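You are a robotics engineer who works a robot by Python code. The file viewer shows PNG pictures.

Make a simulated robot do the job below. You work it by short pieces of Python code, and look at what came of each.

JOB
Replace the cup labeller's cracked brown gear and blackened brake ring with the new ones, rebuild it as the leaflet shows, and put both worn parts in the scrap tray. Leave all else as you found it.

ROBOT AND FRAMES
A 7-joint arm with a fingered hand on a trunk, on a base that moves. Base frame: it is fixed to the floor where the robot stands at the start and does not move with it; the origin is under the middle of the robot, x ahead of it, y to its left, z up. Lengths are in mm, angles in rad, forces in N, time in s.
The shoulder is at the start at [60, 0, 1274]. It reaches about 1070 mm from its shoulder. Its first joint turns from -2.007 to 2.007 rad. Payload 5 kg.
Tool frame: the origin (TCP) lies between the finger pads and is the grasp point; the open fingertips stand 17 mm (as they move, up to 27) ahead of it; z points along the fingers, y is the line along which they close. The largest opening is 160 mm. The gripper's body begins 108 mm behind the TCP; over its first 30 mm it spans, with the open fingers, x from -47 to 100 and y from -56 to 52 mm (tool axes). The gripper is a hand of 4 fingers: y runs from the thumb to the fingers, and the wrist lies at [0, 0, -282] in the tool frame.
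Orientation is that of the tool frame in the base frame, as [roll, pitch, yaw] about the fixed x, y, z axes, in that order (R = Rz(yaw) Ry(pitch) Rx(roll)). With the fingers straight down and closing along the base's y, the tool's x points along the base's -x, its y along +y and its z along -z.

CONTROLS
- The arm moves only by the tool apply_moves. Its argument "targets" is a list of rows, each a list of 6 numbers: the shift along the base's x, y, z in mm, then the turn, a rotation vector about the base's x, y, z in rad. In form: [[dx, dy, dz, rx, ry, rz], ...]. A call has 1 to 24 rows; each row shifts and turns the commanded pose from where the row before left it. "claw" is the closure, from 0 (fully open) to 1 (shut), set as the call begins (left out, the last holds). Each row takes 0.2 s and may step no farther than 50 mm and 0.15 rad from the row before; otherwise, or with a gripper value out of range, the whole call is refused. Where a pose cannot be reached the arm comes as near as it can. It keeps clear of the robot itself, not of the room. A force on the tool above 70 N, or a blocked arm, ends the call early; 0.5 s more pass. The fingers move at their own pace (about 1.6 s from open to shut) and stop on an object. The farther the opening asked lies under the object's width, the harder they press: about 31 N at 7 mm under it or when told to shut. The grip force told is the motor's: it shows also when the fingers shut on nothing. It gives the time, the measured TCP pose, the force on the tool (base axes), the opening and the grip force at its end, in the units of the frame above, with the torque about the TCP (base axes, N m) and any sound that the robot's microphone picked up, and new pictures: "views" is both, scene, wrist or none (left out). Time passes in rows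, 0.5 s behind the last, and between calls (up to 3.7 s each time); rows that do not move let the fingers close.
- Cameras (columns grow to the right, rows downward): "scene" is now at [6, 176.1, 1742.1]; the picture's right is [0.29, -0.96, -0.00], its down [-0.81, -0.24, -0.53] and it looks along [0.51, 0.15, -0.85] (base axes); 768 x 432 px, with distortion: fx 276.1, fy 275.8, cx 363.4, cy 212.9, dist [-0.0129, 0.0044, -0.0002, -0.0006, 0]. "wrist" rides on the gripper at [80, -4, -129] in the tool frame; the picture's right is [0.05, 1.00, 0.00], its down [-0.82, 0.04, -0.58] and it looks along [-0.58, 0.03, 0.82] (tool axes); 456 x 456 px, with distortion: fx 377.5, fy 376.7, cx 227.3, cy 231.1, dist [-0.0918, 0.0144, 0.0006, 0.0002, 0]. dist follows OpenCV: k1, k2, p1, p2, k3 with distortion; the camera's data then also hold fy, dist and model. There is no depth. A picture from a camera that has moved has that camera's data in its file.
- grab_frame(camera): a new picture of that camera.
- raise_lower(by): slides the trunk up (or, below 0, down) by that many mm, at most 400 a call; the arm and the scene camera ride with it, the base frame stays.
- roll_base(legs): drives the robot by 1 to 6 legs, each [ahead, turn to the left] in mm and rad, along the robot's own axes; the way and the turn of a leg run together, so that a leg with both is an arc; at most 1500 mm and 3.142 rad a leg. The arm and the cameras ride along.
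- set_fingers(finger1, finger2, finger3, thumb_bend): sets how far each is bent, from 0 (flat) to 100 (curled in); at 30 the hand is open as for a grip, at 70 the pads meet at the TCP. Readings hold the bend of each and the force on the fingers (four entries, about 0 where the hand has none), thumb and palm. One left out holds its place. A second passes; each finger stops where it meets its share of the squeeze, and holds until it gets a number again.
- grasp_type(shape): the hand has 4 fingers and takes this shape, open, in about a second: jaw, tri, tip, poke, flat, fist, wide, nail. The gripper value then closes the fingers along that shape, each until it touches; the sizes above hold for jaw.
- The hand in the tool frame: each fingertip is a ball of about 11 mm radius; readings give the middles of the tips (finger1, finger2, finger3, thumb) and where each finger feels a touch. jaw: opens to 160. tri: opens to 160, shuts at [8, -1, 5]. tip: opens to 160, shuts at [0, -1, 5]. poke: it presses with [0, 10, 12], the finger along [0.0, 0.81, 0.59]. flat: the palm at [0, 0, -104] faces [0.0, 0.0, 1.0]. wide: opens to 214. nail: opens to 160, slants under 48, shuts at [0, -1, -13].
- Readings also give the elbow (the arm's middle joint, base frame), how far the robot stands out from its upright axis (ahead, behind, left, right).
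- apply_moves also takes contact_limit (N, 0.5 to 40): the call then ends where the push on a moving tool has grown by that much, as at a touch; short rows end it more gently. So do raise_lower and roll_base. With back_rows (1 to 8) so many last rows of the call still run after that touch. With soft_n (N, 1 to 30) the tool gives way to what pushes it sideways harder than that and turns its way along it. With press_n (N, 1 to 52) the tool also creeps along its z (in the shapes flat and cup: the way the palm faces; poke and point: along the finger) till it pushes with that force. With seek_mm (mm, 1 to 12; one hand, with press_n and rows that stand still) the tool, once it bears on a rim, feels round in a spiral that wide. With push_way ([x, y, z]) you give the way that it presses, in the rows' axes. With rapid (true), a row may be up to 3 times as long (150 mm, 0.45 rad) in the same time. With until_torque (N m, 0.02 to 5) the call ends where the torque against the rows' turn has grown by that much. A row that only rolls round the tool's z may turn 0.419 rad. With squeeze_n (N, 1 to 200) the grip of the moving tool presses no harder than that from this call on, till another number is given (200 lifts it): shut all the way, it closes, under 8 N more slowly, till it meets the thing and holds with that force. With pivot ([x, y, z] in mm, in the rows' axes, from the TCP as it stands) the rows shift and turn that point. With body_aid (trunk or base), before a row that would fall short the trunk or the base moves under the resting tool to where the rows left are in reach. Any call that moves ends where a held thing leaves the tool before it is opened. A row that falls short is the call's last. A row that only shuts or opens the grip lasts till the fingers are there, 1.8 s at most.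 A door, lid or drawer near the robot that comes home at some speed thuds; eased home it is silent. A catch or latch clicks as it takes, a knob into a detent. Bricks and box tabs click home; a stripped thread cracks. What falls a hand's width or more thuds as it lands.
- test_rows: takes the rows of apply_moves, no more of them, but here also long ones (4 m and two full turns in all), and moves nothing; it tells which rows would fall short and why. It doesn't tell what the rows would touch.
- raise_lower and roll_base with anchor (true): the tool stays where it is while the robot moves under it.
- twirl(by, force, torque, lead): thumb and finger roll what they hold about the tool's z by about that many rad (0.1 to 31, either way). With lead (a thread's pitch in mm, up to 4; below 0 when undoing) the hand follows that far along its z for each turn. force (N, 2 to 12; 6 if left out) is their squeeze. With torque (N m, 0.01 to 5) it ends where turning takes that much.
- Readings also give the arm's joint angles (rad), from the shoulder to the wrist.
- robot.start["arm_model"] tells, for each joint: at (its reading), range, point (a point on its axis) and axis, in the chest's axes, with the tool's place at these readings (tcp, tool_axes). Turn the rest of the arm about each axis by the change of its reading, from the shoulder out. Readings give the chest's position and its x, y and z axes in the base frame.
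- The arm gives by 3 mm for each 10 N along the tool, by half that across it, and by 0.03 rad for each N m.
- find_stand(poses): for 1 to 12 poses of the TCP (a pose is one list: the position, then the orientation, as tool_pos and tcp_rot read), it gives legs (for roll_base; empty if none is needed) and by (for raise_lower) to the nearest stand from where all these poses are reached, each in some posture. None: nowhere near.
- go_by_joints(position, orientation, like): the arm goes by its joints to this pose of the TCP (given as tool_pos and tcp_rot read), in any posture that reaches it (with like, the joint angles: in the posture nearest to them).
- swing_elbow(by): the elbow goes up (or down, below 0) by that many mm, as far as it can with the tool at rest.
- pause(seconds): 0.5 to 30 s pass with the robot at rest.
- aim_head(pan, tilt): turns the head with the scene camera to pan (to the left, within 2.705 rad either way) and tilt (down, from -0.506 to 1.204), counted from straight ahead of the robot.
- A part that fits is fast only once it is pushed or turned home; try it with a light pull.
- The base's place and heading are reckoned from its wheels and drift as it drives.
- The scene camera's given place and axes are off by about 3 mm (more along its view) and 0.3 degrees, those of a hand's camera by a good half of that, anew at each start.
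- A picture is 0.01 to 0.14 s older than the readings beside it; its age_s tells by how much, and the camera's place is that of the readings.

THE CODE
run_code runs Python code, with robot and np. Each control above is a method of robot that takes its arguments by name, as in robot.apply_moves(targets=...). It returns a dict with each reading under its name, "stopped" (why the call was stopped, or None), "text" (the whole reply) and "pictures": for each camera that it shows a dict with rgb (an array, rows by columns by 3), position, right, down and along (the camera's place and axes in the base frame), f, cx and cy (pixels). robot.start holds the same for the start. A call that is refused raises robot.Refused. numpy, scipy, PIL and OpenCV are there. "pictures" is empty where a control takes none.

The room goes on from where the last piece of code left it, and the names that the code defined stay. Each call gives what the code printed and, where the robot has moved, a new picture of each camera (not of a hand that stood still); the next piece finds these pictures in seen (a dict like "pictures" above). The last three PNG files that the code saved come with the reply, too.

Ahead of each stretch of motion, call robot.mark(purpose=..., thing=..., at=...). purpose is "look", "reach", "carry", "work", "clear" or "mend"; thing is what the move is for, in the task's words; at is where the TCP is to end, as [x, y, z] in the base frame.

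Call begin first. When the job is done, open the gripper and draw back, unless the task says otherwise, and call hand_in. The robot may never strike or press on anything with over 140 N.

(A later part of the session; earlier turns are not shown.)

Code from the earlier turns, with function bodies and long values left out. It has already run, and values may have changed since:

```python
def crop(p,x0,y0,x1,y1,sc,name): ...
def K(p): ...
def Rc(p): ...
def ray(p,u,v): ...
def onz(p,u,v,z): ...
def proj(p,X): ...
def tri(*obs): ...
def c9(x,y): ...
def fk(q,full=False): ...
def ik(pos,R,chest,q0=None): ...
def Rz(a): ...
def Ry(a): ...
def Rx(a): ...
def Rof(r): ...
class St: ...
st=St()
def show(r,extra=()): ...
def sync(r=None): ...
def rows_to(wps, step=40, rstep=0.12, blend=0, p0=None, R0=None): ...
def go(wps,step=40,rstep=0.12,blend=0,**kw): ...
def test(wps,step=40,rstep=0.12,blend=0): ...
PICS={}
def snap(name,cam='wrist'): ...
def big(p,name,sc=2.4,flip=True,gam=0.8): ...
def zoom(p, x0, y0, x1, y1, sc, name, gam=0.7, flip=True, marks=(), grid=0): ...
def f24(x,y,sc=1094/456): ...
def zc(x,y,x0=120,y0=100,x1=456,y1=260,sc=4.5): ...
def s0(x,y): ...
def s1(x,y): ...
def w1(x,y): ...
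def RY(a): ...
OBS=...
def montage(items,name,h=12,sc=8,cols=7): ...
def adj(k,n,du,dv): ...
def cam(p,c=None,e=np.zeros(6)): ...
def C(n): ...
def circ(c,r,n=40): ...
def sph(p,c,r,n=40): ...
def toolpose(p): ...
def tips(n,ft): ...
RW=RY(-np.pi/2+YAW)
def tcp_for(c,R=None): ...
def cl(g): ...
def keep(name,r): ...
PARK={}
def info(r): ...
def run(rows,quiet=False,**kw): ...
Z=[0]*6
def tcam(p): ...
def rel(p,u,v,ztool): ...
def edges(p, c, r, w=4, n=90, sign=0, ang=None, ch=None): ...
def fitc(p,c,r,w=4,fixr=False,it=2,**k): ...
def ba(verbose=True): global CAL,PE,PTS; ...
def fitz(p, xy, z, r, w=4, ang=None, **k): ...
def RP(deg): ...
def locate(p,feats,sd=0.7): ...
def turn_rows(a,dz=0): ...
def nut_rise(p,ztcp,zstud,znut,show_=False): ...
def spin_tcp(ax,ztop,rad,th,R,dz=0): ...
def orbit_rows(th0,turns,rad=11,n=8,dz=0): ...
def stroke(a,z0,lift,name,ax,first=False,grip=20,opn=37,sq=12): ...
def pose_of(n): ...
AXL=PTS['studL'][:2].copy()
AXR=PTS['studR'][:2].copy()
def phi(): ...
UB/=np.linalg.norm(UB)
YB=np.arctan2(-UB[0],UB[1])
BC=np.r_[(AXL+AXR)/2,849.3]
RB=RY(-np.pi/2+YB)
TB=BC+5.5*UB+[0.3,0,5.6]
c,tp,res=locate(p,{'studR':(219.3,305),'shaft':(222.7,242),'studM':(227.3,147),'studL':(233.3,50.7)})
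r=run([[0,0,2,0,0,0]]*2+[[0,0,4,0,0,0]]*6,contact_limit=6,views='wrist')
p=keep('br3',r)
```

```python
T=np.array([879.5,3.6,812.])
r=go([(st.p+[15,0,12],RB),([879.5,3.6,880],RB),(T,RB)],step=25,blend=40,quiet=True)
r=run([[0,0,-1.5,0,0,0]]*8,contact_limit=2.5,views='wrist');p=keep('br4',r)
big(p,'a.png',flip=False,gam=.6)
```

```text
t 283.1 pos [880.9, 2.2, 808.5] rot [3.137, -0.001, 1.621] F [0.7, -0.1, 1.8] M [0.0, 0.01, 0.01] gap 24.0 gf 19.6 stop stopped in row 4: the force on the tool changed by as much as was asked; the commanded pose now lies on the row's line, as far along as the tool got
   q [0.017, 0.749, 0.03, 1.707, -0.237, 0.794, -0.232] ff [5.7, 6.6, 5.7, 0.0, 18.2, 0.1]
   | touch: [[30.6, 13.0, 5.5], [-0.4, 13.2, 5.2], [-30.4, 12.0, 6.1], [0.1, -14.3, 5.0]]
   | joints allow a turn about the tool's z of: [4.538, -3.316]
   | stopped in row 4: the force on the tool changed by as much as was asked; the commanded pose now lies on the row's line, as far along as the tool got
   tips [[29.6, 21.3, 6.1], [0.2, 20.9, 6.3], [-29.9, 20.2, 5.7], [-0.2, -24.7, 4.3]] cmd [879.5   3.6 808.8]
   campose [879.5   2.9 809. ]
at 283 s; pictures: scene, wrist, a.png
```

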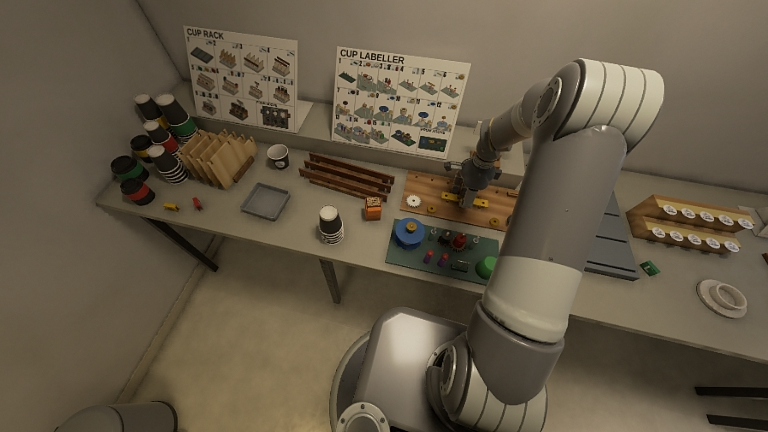

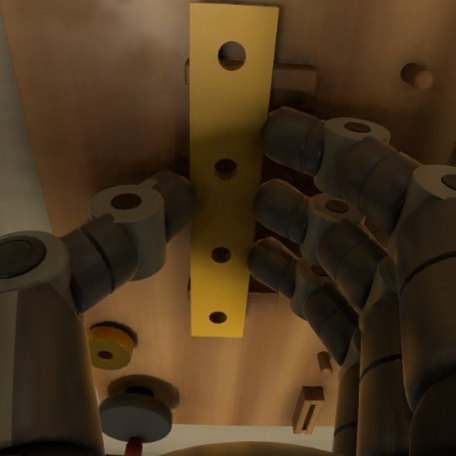

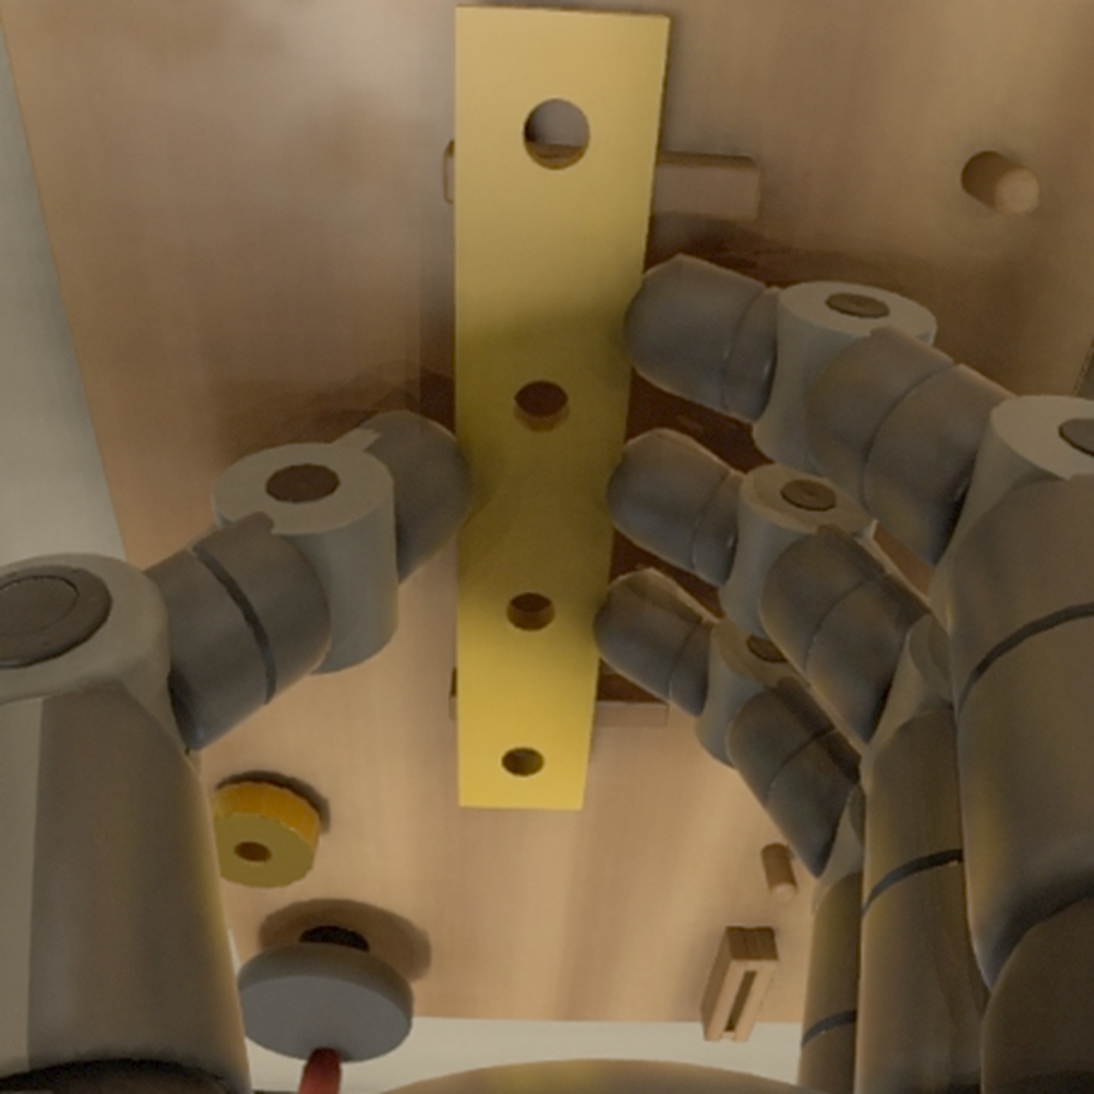

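```python
PARK['bridge']=st.p.copy()
robot.mark(purpose="clear",thing="bridge",at=[879.5,3.6,860])
r=run([Z,[0,0,1,0,0,0]],claw=cl(40),quiet=True)
r=go([(st.p+[0,0,50],RB),([800,10,900],RB)],step=24,blend=30,views='wrist',quiet=True);keep('br5',r)
AXG=np.array([701.5,0.8])
robot.mark(purpose="reach",thing="red roller",at=[*AXG,840])
r=robot.grasp_type(shape='tip');st.r=r
r=go([([*AXG,900],RB),([*AXG,890],RB)],step=16,blend=10,claw=cl(48),views='wrist');p=keep('ro0',r)
zoom(cam(p),110,0,350,260,4.5,'a.png',flip=False,grid=20,gam=.55,marks=[proj(cam(p),PTS[k]) for k in('studR','shaft','studM','studL')])
big(PICS['br5'],'b.png',sc=2.4,flip=False,gam=.6)
```

```text
t 289.5 pos [700.9, -0.0, 891.5] rot [3.139, 0.0, 1.621] F [0.1, 0.7, -0.6] M [0.0, -0.05, -0.02] gap 53.4 gf 8.1 stop None
   q [0.033, 0.271, 0.033, 2.278, -0.192, 0.688, -0.216] ff [0.0, 0.0, 0.0, 0.0, 0.0, 0.0]
   | joints allow a turn about the tool's z of: [5.061, -3.491]
   tips [[29.6, 123.9, -14.6], [0.0, 34.5, 6.4], [-29.7, 122.2, -12.3], [0.2, -43.1, 3.9]] cmd [701.5   0.8 890. ]
   campose [700.9   0.4 891. ]
at 290 s; pictures: scene, wrist, a.png, b.png
```

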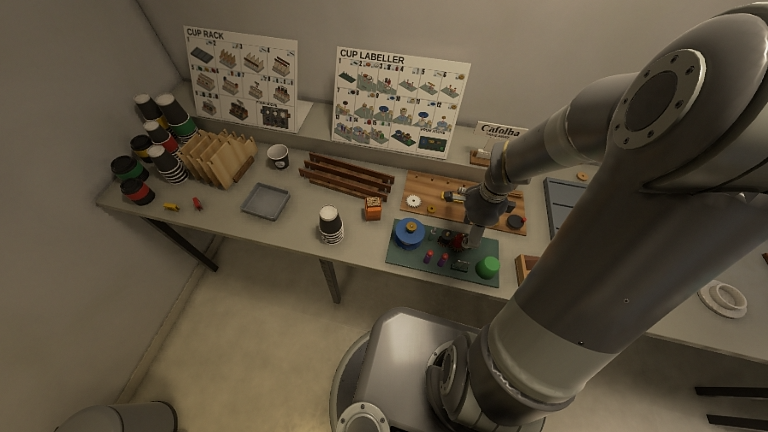

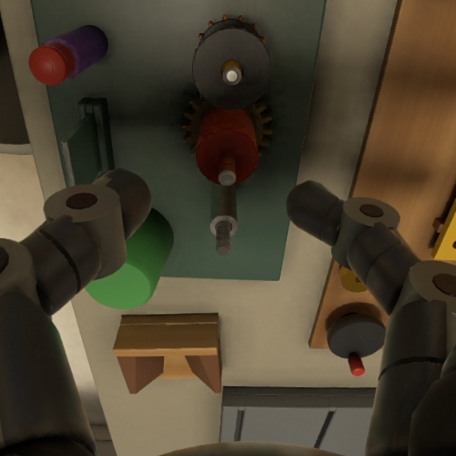

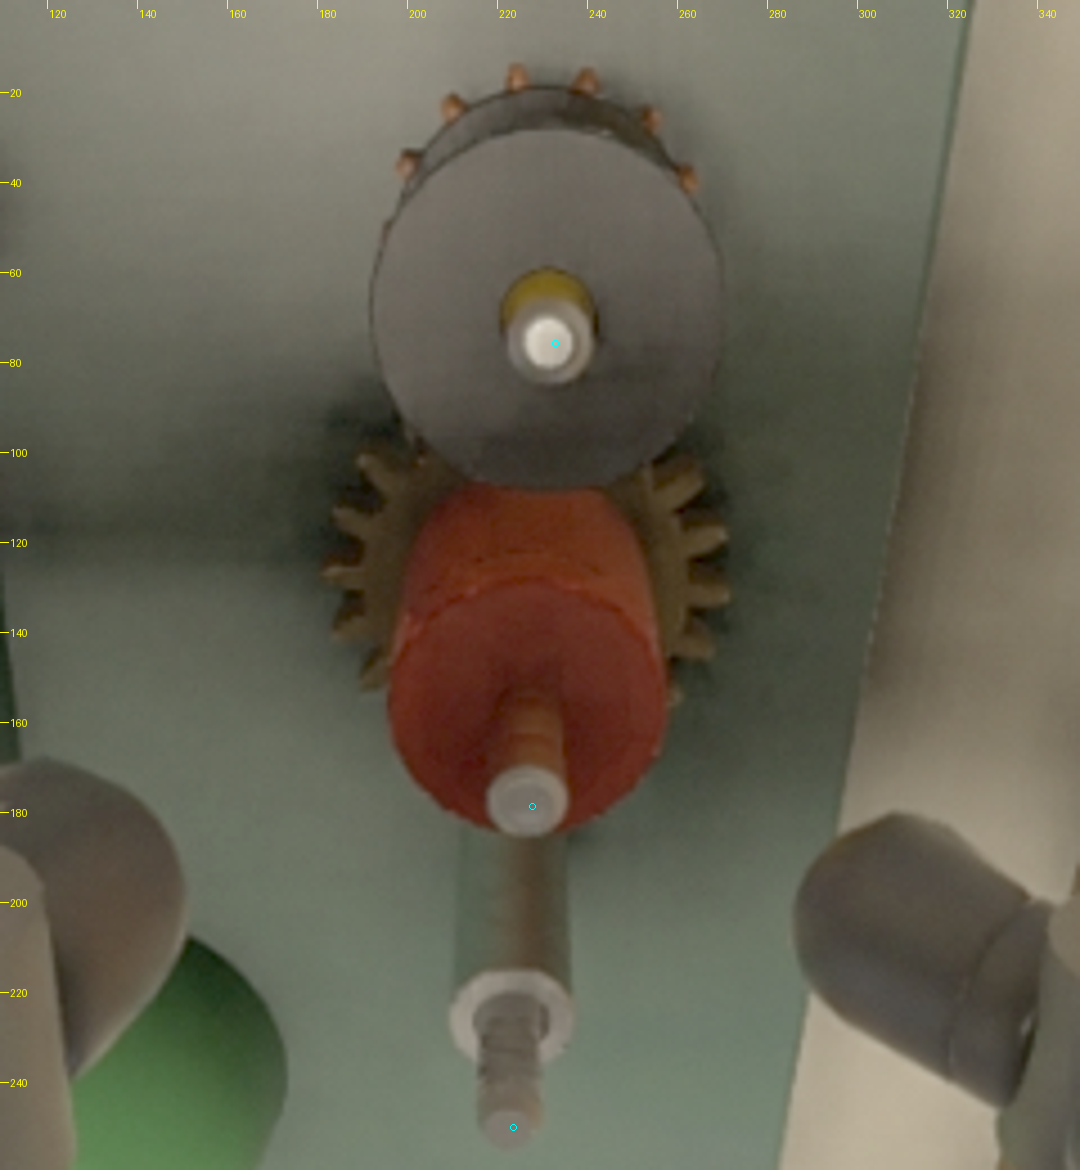

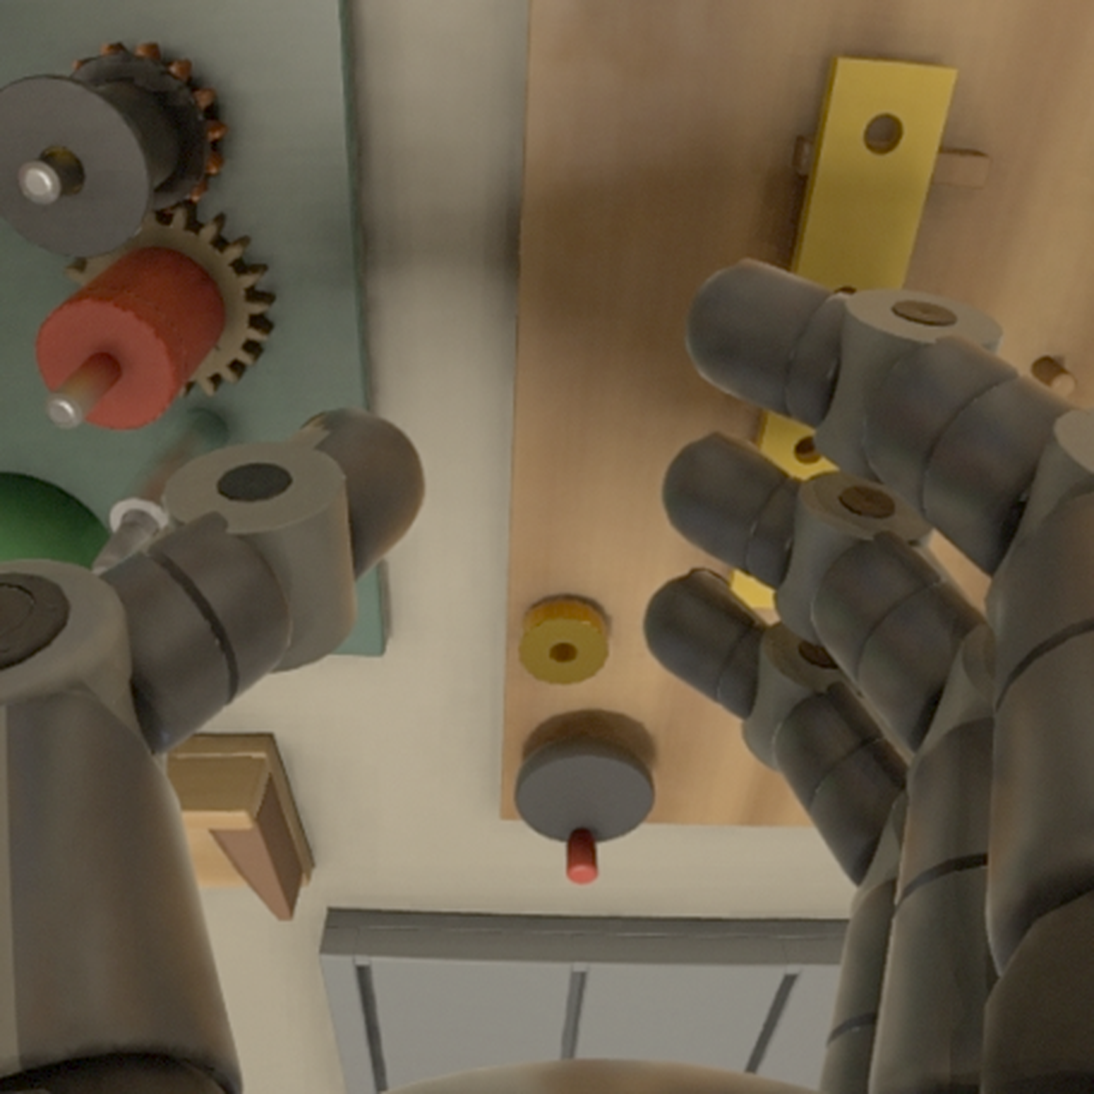

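```python
OBS['studM']['ro0']=(231,75.6);OBS['studR']['ro0']=(222.3,250);OBS['pBR']['ro0']=(280.5,280.5)
OBS['studM']['br5']=(38/2.4-.5,180/2.4-.5);OBS['pBR']['br5']=(383/2.4-.5,654/2.4-.5);OBS['bFR']['br5']=(502/2.4-.5,819/2.4-.5);OBS['bFR']['ro0']=(310.5,347)
for k,uv in {'studR':(219.3,305),'shaft':(222.7,242),'studM':(227.3,147),'studL':(233.3,50.7),'pBR':(275.3,314.3)}.items(): OBS[k]['br0']=uv
ba(False);print({k:PTS[k].round(1) for k in('studL','studM','shaft','studR','studS','pBR')},pose_of('ro0'))
c=C('ro0');M=PTS['studM'];AXG=AXL+(AXR-AXL)*2/3;print(AXG)
for z in(840,843): print('bob top',fitc(c,[M[0],M[1],z],18,ang=np.r_[-30:30:4,150:330:4]))
for z in(801,804): print('bob low',fitc(c,[M[0],M[1],z],18,w=2.5,ang=np.r_[40:140:3]))
for z in(840,843): print('roller',fitc(c,[*AXG,z],16,ang=np.r_[-60:240:4]))
tips_=[(188.5,101),(183.5,113),(181,126.5),(183,140.5),(189,152),(265.5,103),(270.5,118),(271.5,132),(268,145)]
for z in(798,801): print([round(float(np.linalg.norm(onz(c,u,v,z)[:2]-AXG)),1) for u,v in tips_],[round(float(np.degrees(np.arctan2(*(onz(c,u,v,z)[:2]-AXG)[::-1]))),1) for u,v in tips_])
c5=C('br5')
zoom(c5,0,0,140,190,6,'a.png',flip=False,grid=20,gam=.55,marks=[proj(c5,circ([M[0],M[1],803],18)),proj(c5,circ([*AXG,801],27)),proj(c5,circ([M[0],M[1],842],18)),proj(c5,circ([*AXG,842],16))])
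cg=C('lab1');G=PTS['gear']
zoom(cg,180,95,265,180,10,'b.png',flip=False,grid=20,gam=.8,marks=[proj(cg,circ(G,27)),proj(cg,circ(G,22)),proj(cg,circ(G,4.3))])
```

```text
cal [ 0.59 -0.06 -0.36 -0.64 -2.23  1.49] sd [0.37 0.95 1.25 1.54 1.19 1.35]
{'studL': array([697.3,  85.4, 865.1]), 'studM': array([699.5,  43.6, 852.3]), 'shaft': array([701.6,   0.6, 864.6]), 'studR': array([703.5, -41.3, 864.8]), 'studS': array([679.1, 154.2, 875. ]), 'pBR': array([ 756.9, -125.5,  791.4])} [701.54   0.31 890.79]
[701.52   0.97]
bob top (array([699.39,  43.18, 840.  ]), np.float64(17.97), 0.23, 58)
bob top (array([699.3 ,  43.79, 843.  ]), np.float64(17.68), 0.21, 58)
bob low (array([699.42,  43.39, 801.  ]), np.float64(18.03), 0.11, 31)
bob low (array([699.38,  43.89, 804.  ]), np.float64(17.8), 0.09, 31)
roller (array([701.77,   0.03, 840.  ]), np.float64(15.94), 0.16, 61)
roller (array([701.64,   1.35, 843.  ]), np.float64(15.66), 0.17, 65)
[27.5, 27.2, 27.7, 28.3, 28.7, 27.3, 26.9, 27.6, 28.2] [149.7, 166.3, -175.7, -157.2, -140.3, 38.8, 18.2, -0.5, -18.3]
[27.8, 27.2, 27.3, 27.6, 27.7, 27.5, 26.8, 27.1, 27.4] [147.9, 164.1, -178.0, -159.3, -142.1, 40.7, 20.4, 1.8, -16.2]
at 290 s; pictures: a.png, b.png
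```

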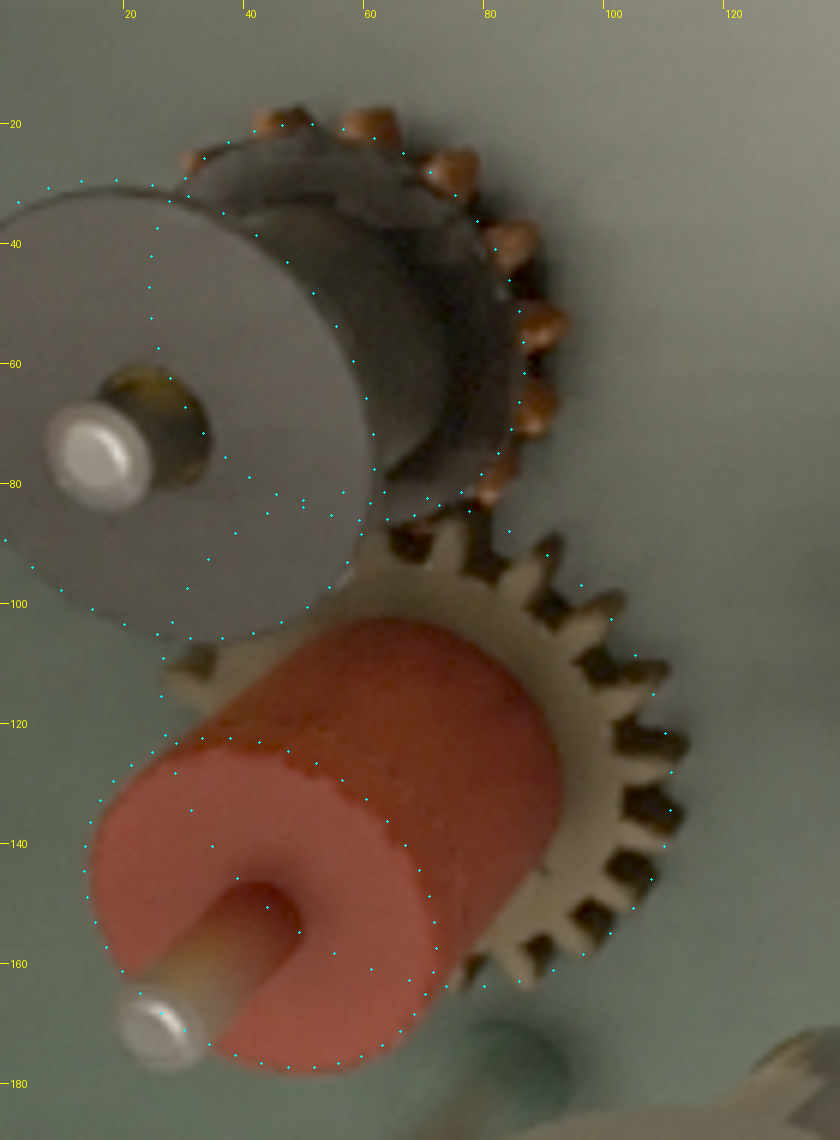

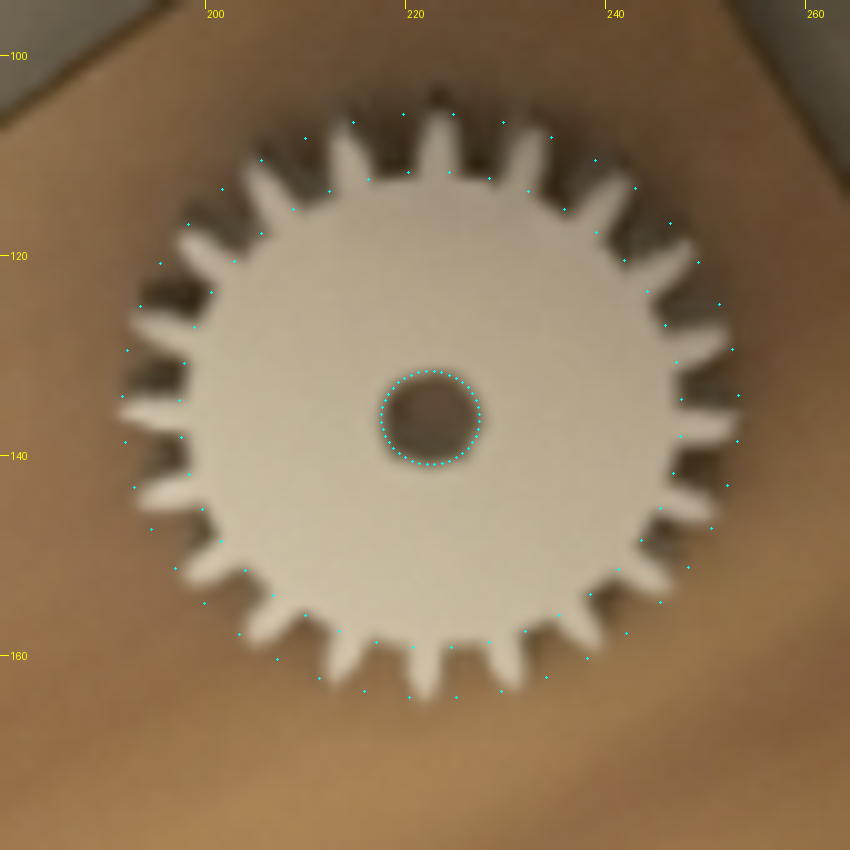

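```python
AXM=PTS['studM'][:2].copy();AXL=PTS['studL'][:2].copy();AXR=PTS['studR'][:2].copy()
st.p=st.p+0.7*((2*pose_of('ro0')+np.array(r['tool_pos']))/3-st.p);print(st.p)
TRO=np.r_[AXG,837]+[0.3,0,0]
r=go([(TRO,RB)],step=16,claw=cl(42),views='wrist');keep('ro1',r)
robot.mark(purpose="carry",thing="red roller",at=[819,-58,821.5])
r=run([Z,Z],claw=cl(22),squeeze_n=18,views='wrist');keep('ro2',r)
r=run([[0,0,2,0,0,0]]*2+[[0,0,5,0,0,0]]*8,contact_limit=12,views='wrist');p=keep('ro3',r)
montage([(n,PICS[n],(225.5,190)) for n in ['ro1','ro2','ro3']],'a.png',h=120,sc=2,cols=3)
```

```text
[701.38   0.38 890.72]
t 291.0 pos [702.5, 2.0, 836.9] rot [3.139, 0.0, 1.621] F [-0.2, -0.7, -0.3] M [-0.01, 0.0, -0.01] gap 41.5 gf 0.0 stop None
   q [0.024, 0.401, 0.028, 2.286, -0.157, 0.524, -0.161] ff [0.0, 0.0, 0.0, 0.0, 0.0, 0.0]
   | joints allow a turn about the tool's z of: [4.887, -3.491]
   tips [[29.8, 124.8, -15.1], [0.8, 31.6, 6.9], [-30.0, 122.9, -12.3], [-0.2, -34.7, 3.3]] cmd [701.8   1.  837. ]
   campose [702.3   2.5 836.5]
t 292.5 pos [702.4, 2.0, 836.9] rot [3.139, 0.0, 1.621] F [-0.9, 0.5, 0.3] M [0.0, -0.02, -0.02] gap 27.6 gf 17.9 stop None
   q [0.024, 0.401, 0.03, 2.288, -0.157, 0.522, -0.161] ff [0.0, 15.0, 0.0, 0.0, 15.6, 0.0]
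   | mean force: [-0.26, 0.11, 0.2]
   | touch: [-, [-1.9, 15.9, 6.1], -, [-0.4, -16.1, 4.7]]
   | joints allow a turn about the tool's z of: [4.887, -3.491]
   tips [[30.1, 106.9, -1.4], [-0.2, 22.7, 5.7], [-30.4, 108.8, -2.3], [0.0, -26.1, 4.0]] cmd [701.8   1.  837. ]
   campose [702.2   2.6 836.4]
t 294.9 pos [702.1, 1.8, 880.5] rot [3.137, 0.0, 1.622] F [0.5, -0.4, -1.1] M [0.04, 0.02, -0.01] gap 27.6 gf 18.0 stop None
   q [0.028, 0.295, 0.033, 2.279, -0.185, 0.654, -0.202] ff [0.0, 15.0, 0.0, 0.0, 15.4, 0.0]
   | touch: [-, [-2.1, 15.8, 6.2], -, [-1.8, -16.2, 4.1]]
   | joints allow a turn about the tool's z of: [5.061, -3.491]
   tips [[30.6, 93.7, 4.0], [-0.2, 22.7, 5.7], [-30.0, 102.3, 1.3], [0.0, -26.1, 4.0]] cmd [701.8   1.  881. ]
   campose [702.3   2.9 880. ]
at 295 s; pictures: scene, wrist, a.png
```

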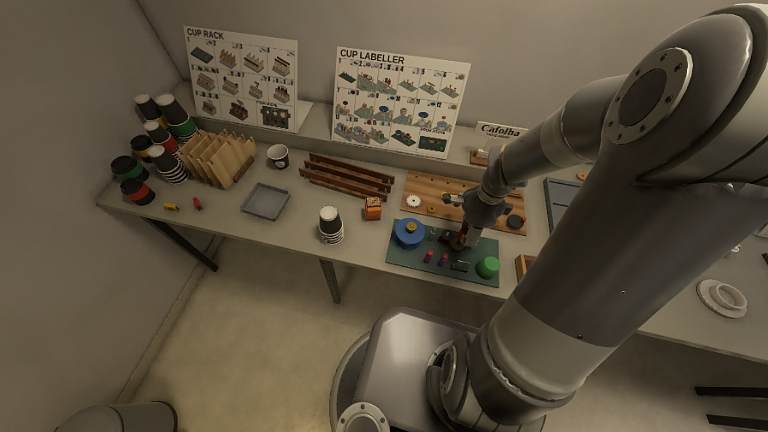

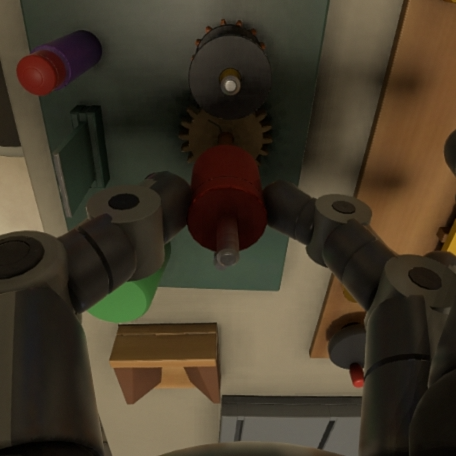

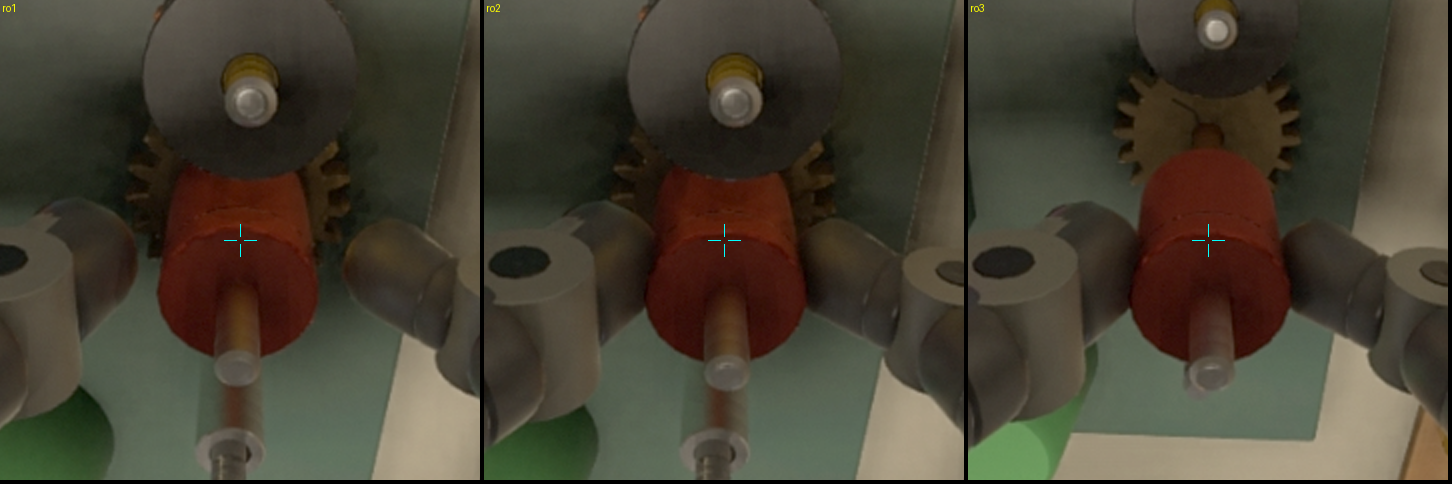

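```python
T=np.array([819,-58,827.])
r=go([(st.p+[30,-3,10],RB),([819,-58,885],RB),(T,RB)],step=25,blend=35,quiet=True)
r=run([[0,0,-1.5,0,0,0]]*8,contact_limit=2.5,views='wrist');p=keep('ro4',r)
if r['stopped']:
    PARK['roller']=st.p.copy()
    robot.mark(purpose="clear",thing="red roller",at=[819,-58,885])
    r=run([Z,Z],claw=cl(48),quiet=True)
    r=go([(st.p+[0,0,62],RB)],step=22,views='wrist',quiet=True);keep('ro5',r)
    robot.mark(purpose="reach",thing="black spool",at=[*AXM,833])
    r=go([([790,-25,900],RB),([*AXM,900],RB),([*AXM,880],RB)],step=28,blend=25,views='wrist');p=keep('bo0',r)
    big(PICS['ro5'],'b.png',sc=1.8,flip=False,gam=.6)
    zoom(cam(p),110,0,350,340,3.4,'a.png',flip=False,grid=20,gam=.55,marks=[proj(cam(p),PTS[k]) for k in('studR','studM','studL','pBR')])
```

```text
t 298.8 pos [819.1, -57.9, 821.1] rot [3.139, 0.0, 1.621] F [0.2, 0.2, 0.4] M [-0.01, -0.03, -0.02] gap 28.0 gf 18.3 stop stopped in row 6: the force on the tool changed by as much as was asked; the commanded pose now lies on the row's line, as far along as the tool got
   q [0.124, 0.627, 0.012, 1.909, -0.192, 0.702, -0.337] ff [0.0, 15.5, 0.0, 0.1, 16.1, 0.1]
   | touch: [-, [-2.3, 16.2, 5.2], -, [-1.6, -16.3, 3.4]]
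   | joints allow a turn about the tool's z of: [4.887, -3.316]
   | stopped in row 6: the force on the tool changed by as much as was asked; the commanded pose now lies on the row's line, as far along as the tool got
   tips [[30.6, 93.7, 4.0], [-0.2, 22.7, 5.7], [-30.0, 102.3, 1.3], [0.0, -26.1, 4.0]] cmd [819.  -58.  821.8]
   campose [819.5 -57.1 822.6]
t 303.8 pos [700.3, 43.1, 878.9] rot [3.139, 0.0, 1.621] F [0.3, 0.0, -0.5] M [-0.05, -0.05, -0.03] gap 48.7 gf 0.1 stop None
   q [-0.063, 0.298, 0.049, 2.279, -0.195, 0.653, -0.086] ff [0.1, 0.1, 0.0, 0.1, 0.0, 0.1]
   | joints allow a turn about the tool's z of: [4.887, -3.665]
   tips [[30.1, 122.8, -13.0], [-0.3, 35.0, 6.3], [-29.7, 125.1, -14.8], [-0.6, -36.5, 4.3]] cmd [699.5  43.6 880. ]
   campose [699.7  43.8 879.4]
at 304 s; pictures: scene, wrist, b.png, a.png
```

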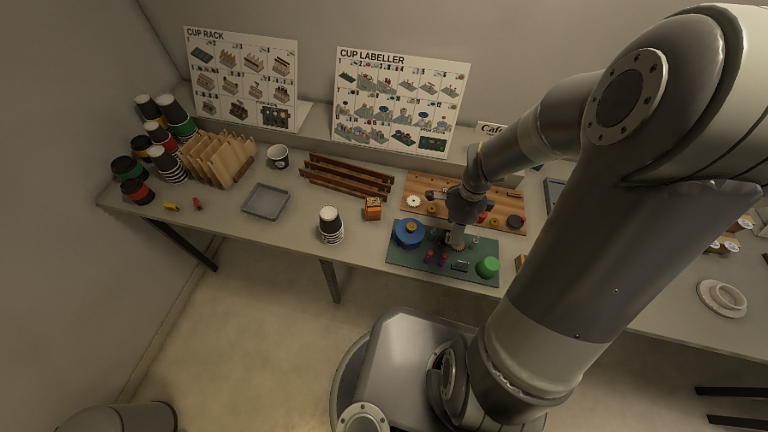

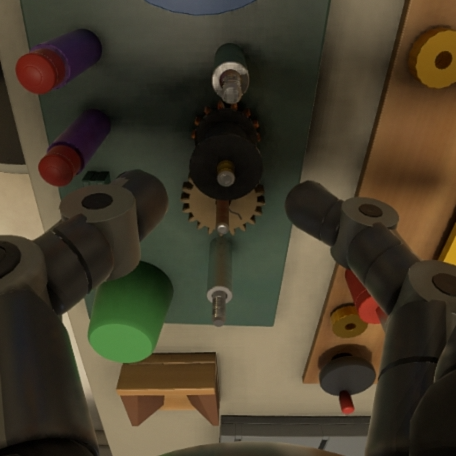

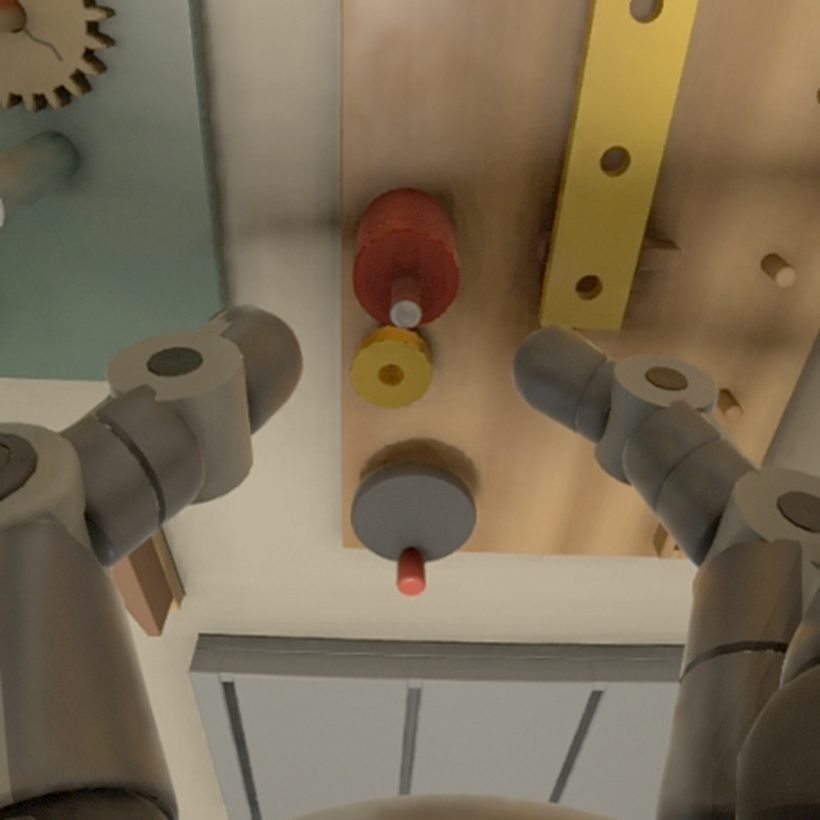

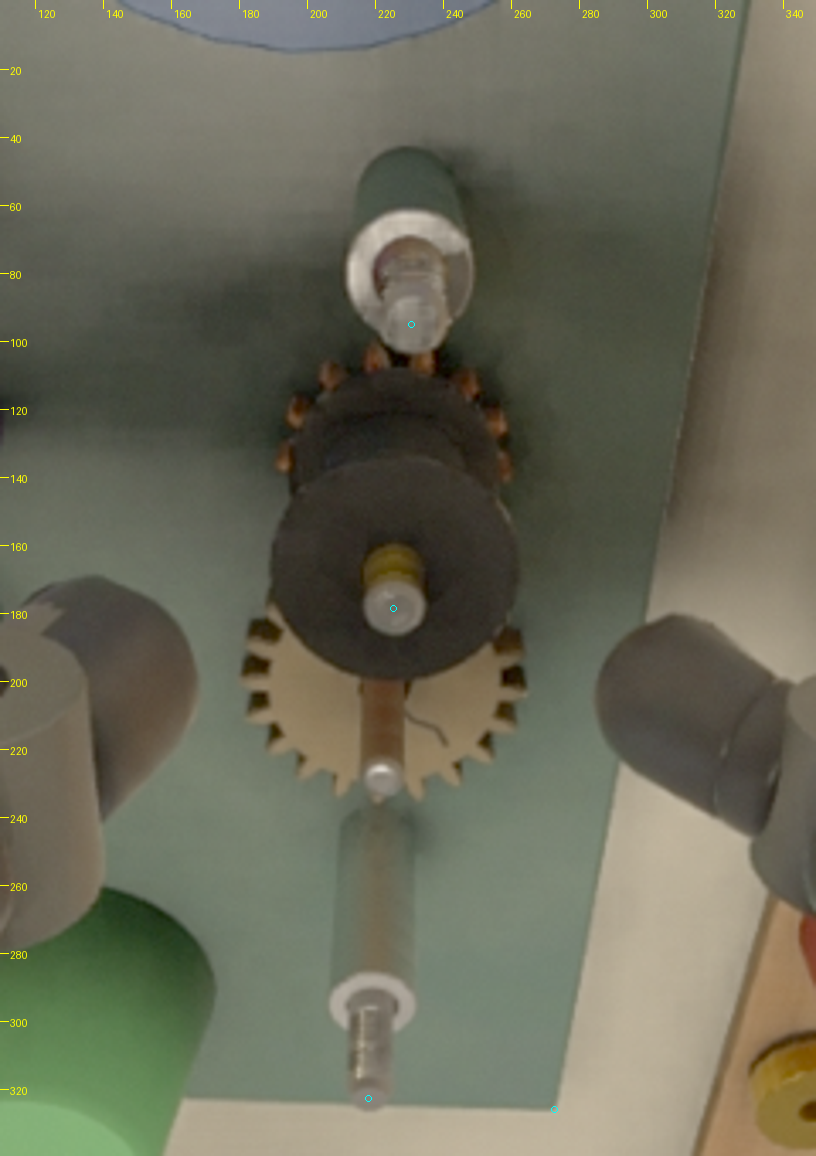

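```python
def onx(u,v,x):
    o,d=ray(tcam(PICS['bo0']),u,v);return (o+d*(x-o[0])/d[0]).round(1)
for g,td,tp_,fd,fp in [(25,(126.5,202),(17,251),(339,207),(424,276)),(37,(110.5,201),(7,254),(357,209),(435,280)),(48,(97,202),(0,257),(371,211),(447,284)),(66,(76,201),(-14,262),(391,213),(462,288))]:
    print(g,[onx(*td,x) for x in(13,16)],[onx(*tp_,x) for x in(15,18)],'|',onx(*fd,11),onx(*fp,12))
print(onx(92,201,14),onx(161,201,14),onx(312,207,11),onx(367,207,11))
c=C('lab0');print('cap2',tri((c,*f24(434,845)),(cam(PICS['bo0']),59,167.5),(C('cr3'),72,54.5)))
print('peel top',tri((c,*f24(566,858)),(C('lab2'),96.5,223)),tri((c,*f24(694,858)),(C('lab2'),103,260)))
print('cone',tri((c,*f24(893,806)),(C('lab2'),*f24(782,345))))
print('pinG',tri((cam(PICS['bo0']),222.2,229),(cam(PICS['ro3']),226.2,163)), onz(cam(PICS['bo0']),222.2,229,828),onz(cam(PICS['bo0']),222.2,229,831))
```

```text
25 [array([ 13. , -34.5, -19. ]), array([ 16. , -33.1, -24. ])] [array([ 15. , -58. , -50.2]), array([ 18. , -55.5, -53.9])] | [ 11.   40.7 -12.9] [ 12.   56.3 -50.8]
37 [array([ 13. , -40.1, -18.8]), array([ 16. , -38.5, -23.7])] [array([ 15. , -60.1, -51.7]), array([ 18. , -57.5, -55.3])] | [ 11.   47.2 -13.7] [ 12.   59.  -52.4]
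48 [array([ 13. , -44.5, -19.8]), array([ 16. , -42.7, -24.7])] [array([ 15. , -61.4, -53.1]), array([ 18. , -58.8, -56.6])] | [ 11.   52.2 -14.7] [ 12.   61.9 -53.9]
66 [array([ 13. , -51.8, -19.6]), array([ 16. , -49.7, -24.5])] [array([ 15. , -64.2, -55.4]), array([ 18. , -61.4, -58.8])] | [ 11.   59.6 -15.4] [ 12.   65.7 -55.4]
[ 14.  -45.7 -20.9] [ 14.  -22.6 -19.1] [ 11.   30.6 -13.8] [ 11.   51.6 -12. ]
cap2 (array([622.5,  41.9, 852. ]), [0.2, 0.1, 0.1])
peel top (array([622.1,   5. , 847.9]), [0.0, 0.0]) (array([623.6, -30.7, 847.2]), [0.2, 0.2])
cone (array([641. , -90.2, 845.5]), [0.6, 0.6])
pinG (array([702.2,   1. , 832.4]), [0.4, 0.4]) [702.    -2.09 828.  ] [701.83   0.   831.  ]
at 304 s; pictures: none, as the robot has not moved
```

```python
OBS['studM']['bo0']=(225.6,178.5);OBS['studL']['bo0']=(230.7,95.5);OBS['studR']['bo0']=(218.3,322);OBS['pBR']['bo0']=(273.3,325.7)
c,tp,res=locate(PICS['bo0'],{k:OBS[k]['bo0'] for k in('studM','studL','studR','pBR')});print(tp,res)
st.p=st.p+0.7*((2*tp+np.array(st.r['tool_pos']))/3-st.p);print(st.p)
TBO=np.r_[AXM,826.3]+[0.3,0,0]
r=go([(TBO,RB)],step=16,claw=cl(45),views='wrist');keep('bo1',r)
robot.mark(purpose="carry",thing="black spool",at=[816,0,811])
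r=run([Z,Z,Z],claw=cl(14),squeeze_n=16,views='wrist');keep('bo2',r)
r=run([[0,0,2,0,0,0]]*2+[[0,0,5,0,0,0]]*11,contact_limit=10,views='wrist');p=keep('bo3',r)
montage([(n,PICS[n],(225.5,190)) for n in ['bo1','bo2','bo3']],'a.png',h=120,sc=2,cols=3)
```

```text
[699.61  44.17 879.99] [ 0.1 -0.   0.1 -0.   0.   0.2 -0.4 -0.1]
[699.72  43.75 879.74]
t 305.3 pos [700.0, 43.6, 826.3] rot [3.139, 0.0, 1.621] F [-0.5, 0.3, 0.1] M [-0.01, -0.03, 0.01] gap 46.4 gf 0.0 stop None
   q [-0.07, 0.428, 0.042, 2.286, -0.166, 0.494, -0.033] ff [0.0, 0.0, 0.0, 0.1, 0.0, 0.0]
   | joints allow a turn about the tool's z of: [4.712, -3.665]
   tips [[30.0, 121.4, -11.9], [-0.3, 32.7, 6.1], [-29.1, 117.1, -8.9], [0.2, -35.2, 4.2]] cmd [699.8  43.6 826.3]
   campose [700.7  42.7 825.6]
t 307.2 pos [699.7, 43.6, 826.3] rot [3.139, 0.0, 1.621] F [-1.8, -0.3, 0.4] M [0.01, -0.02, -0.01] gap 19.3 gf 16.1 stop None
   q [-0.07, 0.428, 0.042, 2.286, -0.166, 0.492, -0.033] ff [0.0, 13.7, 0.0, 0.0, 15.0, 0.0]
   | mean force: [-0.61, -0.08, -0.09]
   | touch: [-, [0.5, 12.1, 6.7], -, [1.6, -11.9, 4.0]]
   | joints allow a turn about the tool's z of: [4.712, -3.665]
   tips [[30.4, 99.9, 1.7], [-0.3, 19.7, 6.3], [-30.3, 101.3, 0.5], [-0.2, -21.8, 4.6]] cmd [699.8  43.6 826.3]
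   campose [700.4  42.7 825.6]
t 310.1 pos [699.9, 43.4, 885.6] rot [3.137, 0.0, 1.621] F [-0.6, -0.3, -0.1] M [0.0, -0.02, 0.01] gap 19.4 gf 15.9 stop None
   q [-0.063, 0.284, 0.051, 2.278, -0.197, 0.67, -0.093] ff [0.0, 14.5, 0.0, 0.0, 14.6, 0.0]
   | touch: [-, [0.7, 11.7, 5.9], -, [1.3, -11.9, 3.8]]
   | joints allow a turn about the tool's z of: [5.061, -3.491]
   tips [[29.6, 94.3, 5.3], [-0.3, 19.7, 6.3], [-29.8, 93.8, 3.5], [-0.2, -21.8, 4.6]] cmd [699.8  43.6 885.3]
   campose [699.6  44.2 884.5]
at 310 s; pictures: scene, wrist, a.png
```

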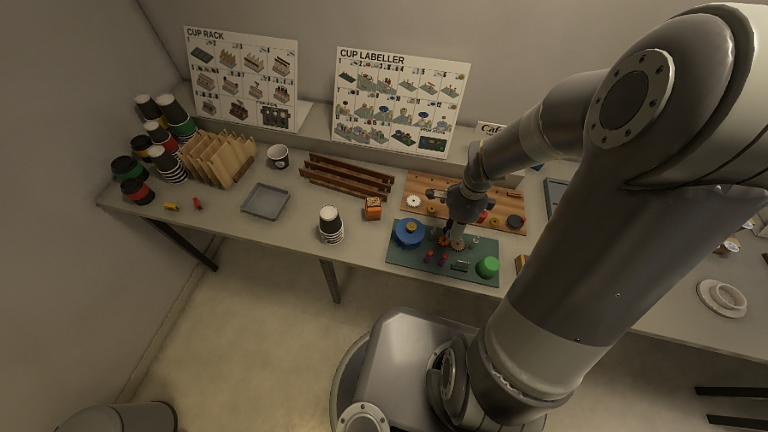

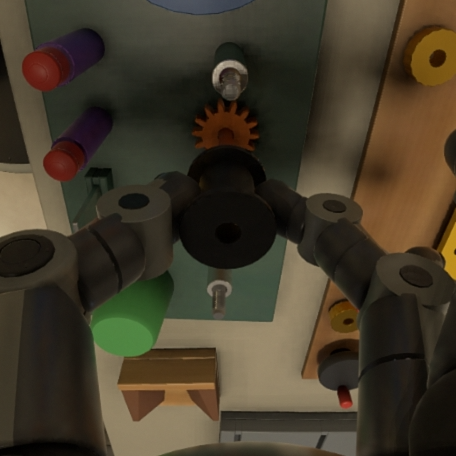

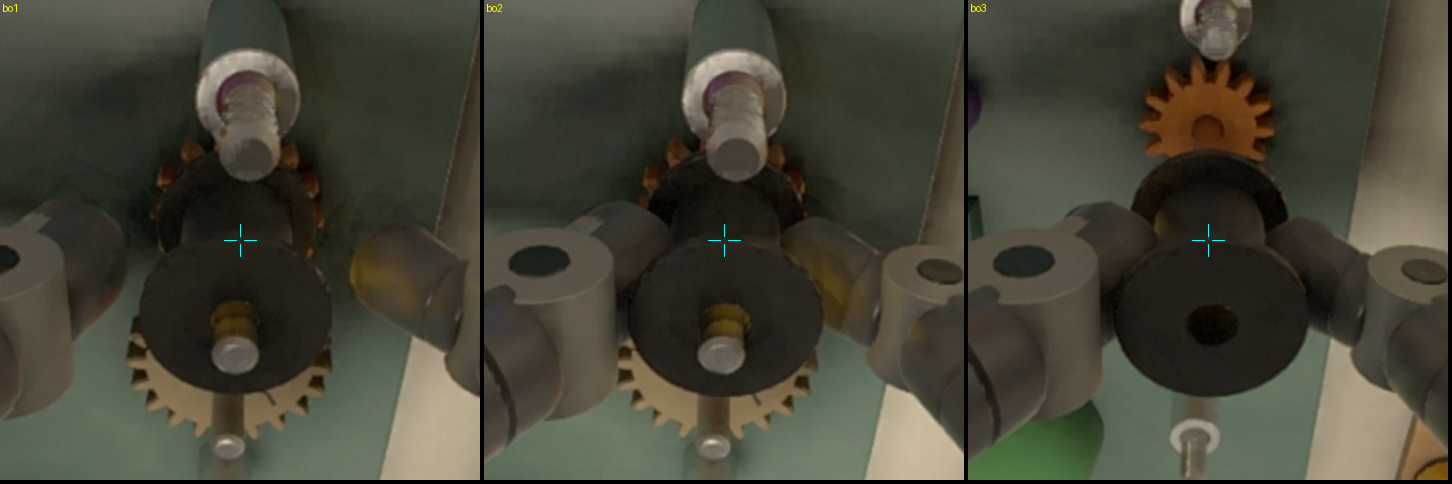

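```python
T=np.array([816,0,817.])
r=go([(st.p+[30,-6,8],RB),([816,0,885],RB),(T,RB)],step=25,blend=35,quiet=True)
r=run([[0,0,-1.5,0,0,0]]*8,contact_limit=2.5,views='wrist');p=keep('bo4',r)
if r['stopped']:
    PARK['bobbin']=st.p.copy()
    robot.mark(purpose="clear",thing="black spool",at=[816,0,870])
    r=run([Z,Z],claw=cl(46),quiet=True)
    r=go([(st.p+[0,0,55],RB)],step=20,views='wrist',quiet=True);keep('bo5',r)
    RGE=RP(33)
    robot.mark(purpose="reach",thing="brown gear",at=[*AXG,811])
    r=go([([790,0,895],RP(8)),([*AXG,897],RGE),([*AXG,862],RGE)],step=26,blend=25,claw=cl(66),views='wrist');p=keep('ge0',r)
    big(PICS['bo5'],'b.png',sc=1.8,flip=False,gam=.6)
    zoom(cam(p),110,20,370,260,4.5,'a.png',flip=False,grid=20,gam=.55,marks=[proj(cam(p),PTS[k]) for k in('studR','studM','studL','pBR')]+[proj(cam(p),[*AXG,832])])
```

```text
t 314.0 pos [816.8, 0.5, 811.3] rot [3.138, 0.001, 1.622] F [0.2, -0.3, 0.9] M [0.0, -0.09, 0.02] gap 19.8 gf 9.5 stop stopped in row 6: the force on the tool changed by as much as was asked; the commanded pose now lies on the row's line, as far along as the tool got
   q [0.023, 0.637, 0.026, 1.929, -0.199, 0.665, -0.201] ff [0.0, 8.7, 0.0, 0.0, 8.4, 0.0]
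   | touch: [-, [0.6, 12.6, 6.2], -, [1.1, -11.7, 2.8]]
   | joints allow a turn about the tool's z of: [4.712, -3.316]
   | stopped in row 6: the force on the tool changed by as much as was asked; the commanded pose now lies on the row's line, as far along as the tool got
   tips [[30.2, 94.1, 4.3], [0.5, 19.9, 6.4], [-29.6, 94.1, 5.4], [-0.2, -21.8, 4.6]] cmd [816.    0.  811.2]
   campose [816.1   0.3 811.1]
t 319.3 pos [703.2, 1.8, 860.9] rot [3.134, -0.003, 2.197] F [-0.1, 1.1, -0.3] M [0.0, 0.01, 0.02] gap 65.5 gf 0.1 stop None
   q [0.143, 0.34, 0.154, 2.286, -0.243, 0.597, -0.696] ff [0.0, 0.0, 0.0, 0.0, 0.0, 0.0]
   | joints allow a turn about the tool's z of: [5.585, -2.967]
   tips [[30.1, 122.8, -13.0], [-0.6, 42.9, 6.4], [-29.5, 124.6, -15.1], [0.4, -46.1, 4.1]] cmd [701.5   1.  862. ]
   campose [702.    1.4 861.4]
at 319 s; pictures: scene, wrist, b.png, a.png
```

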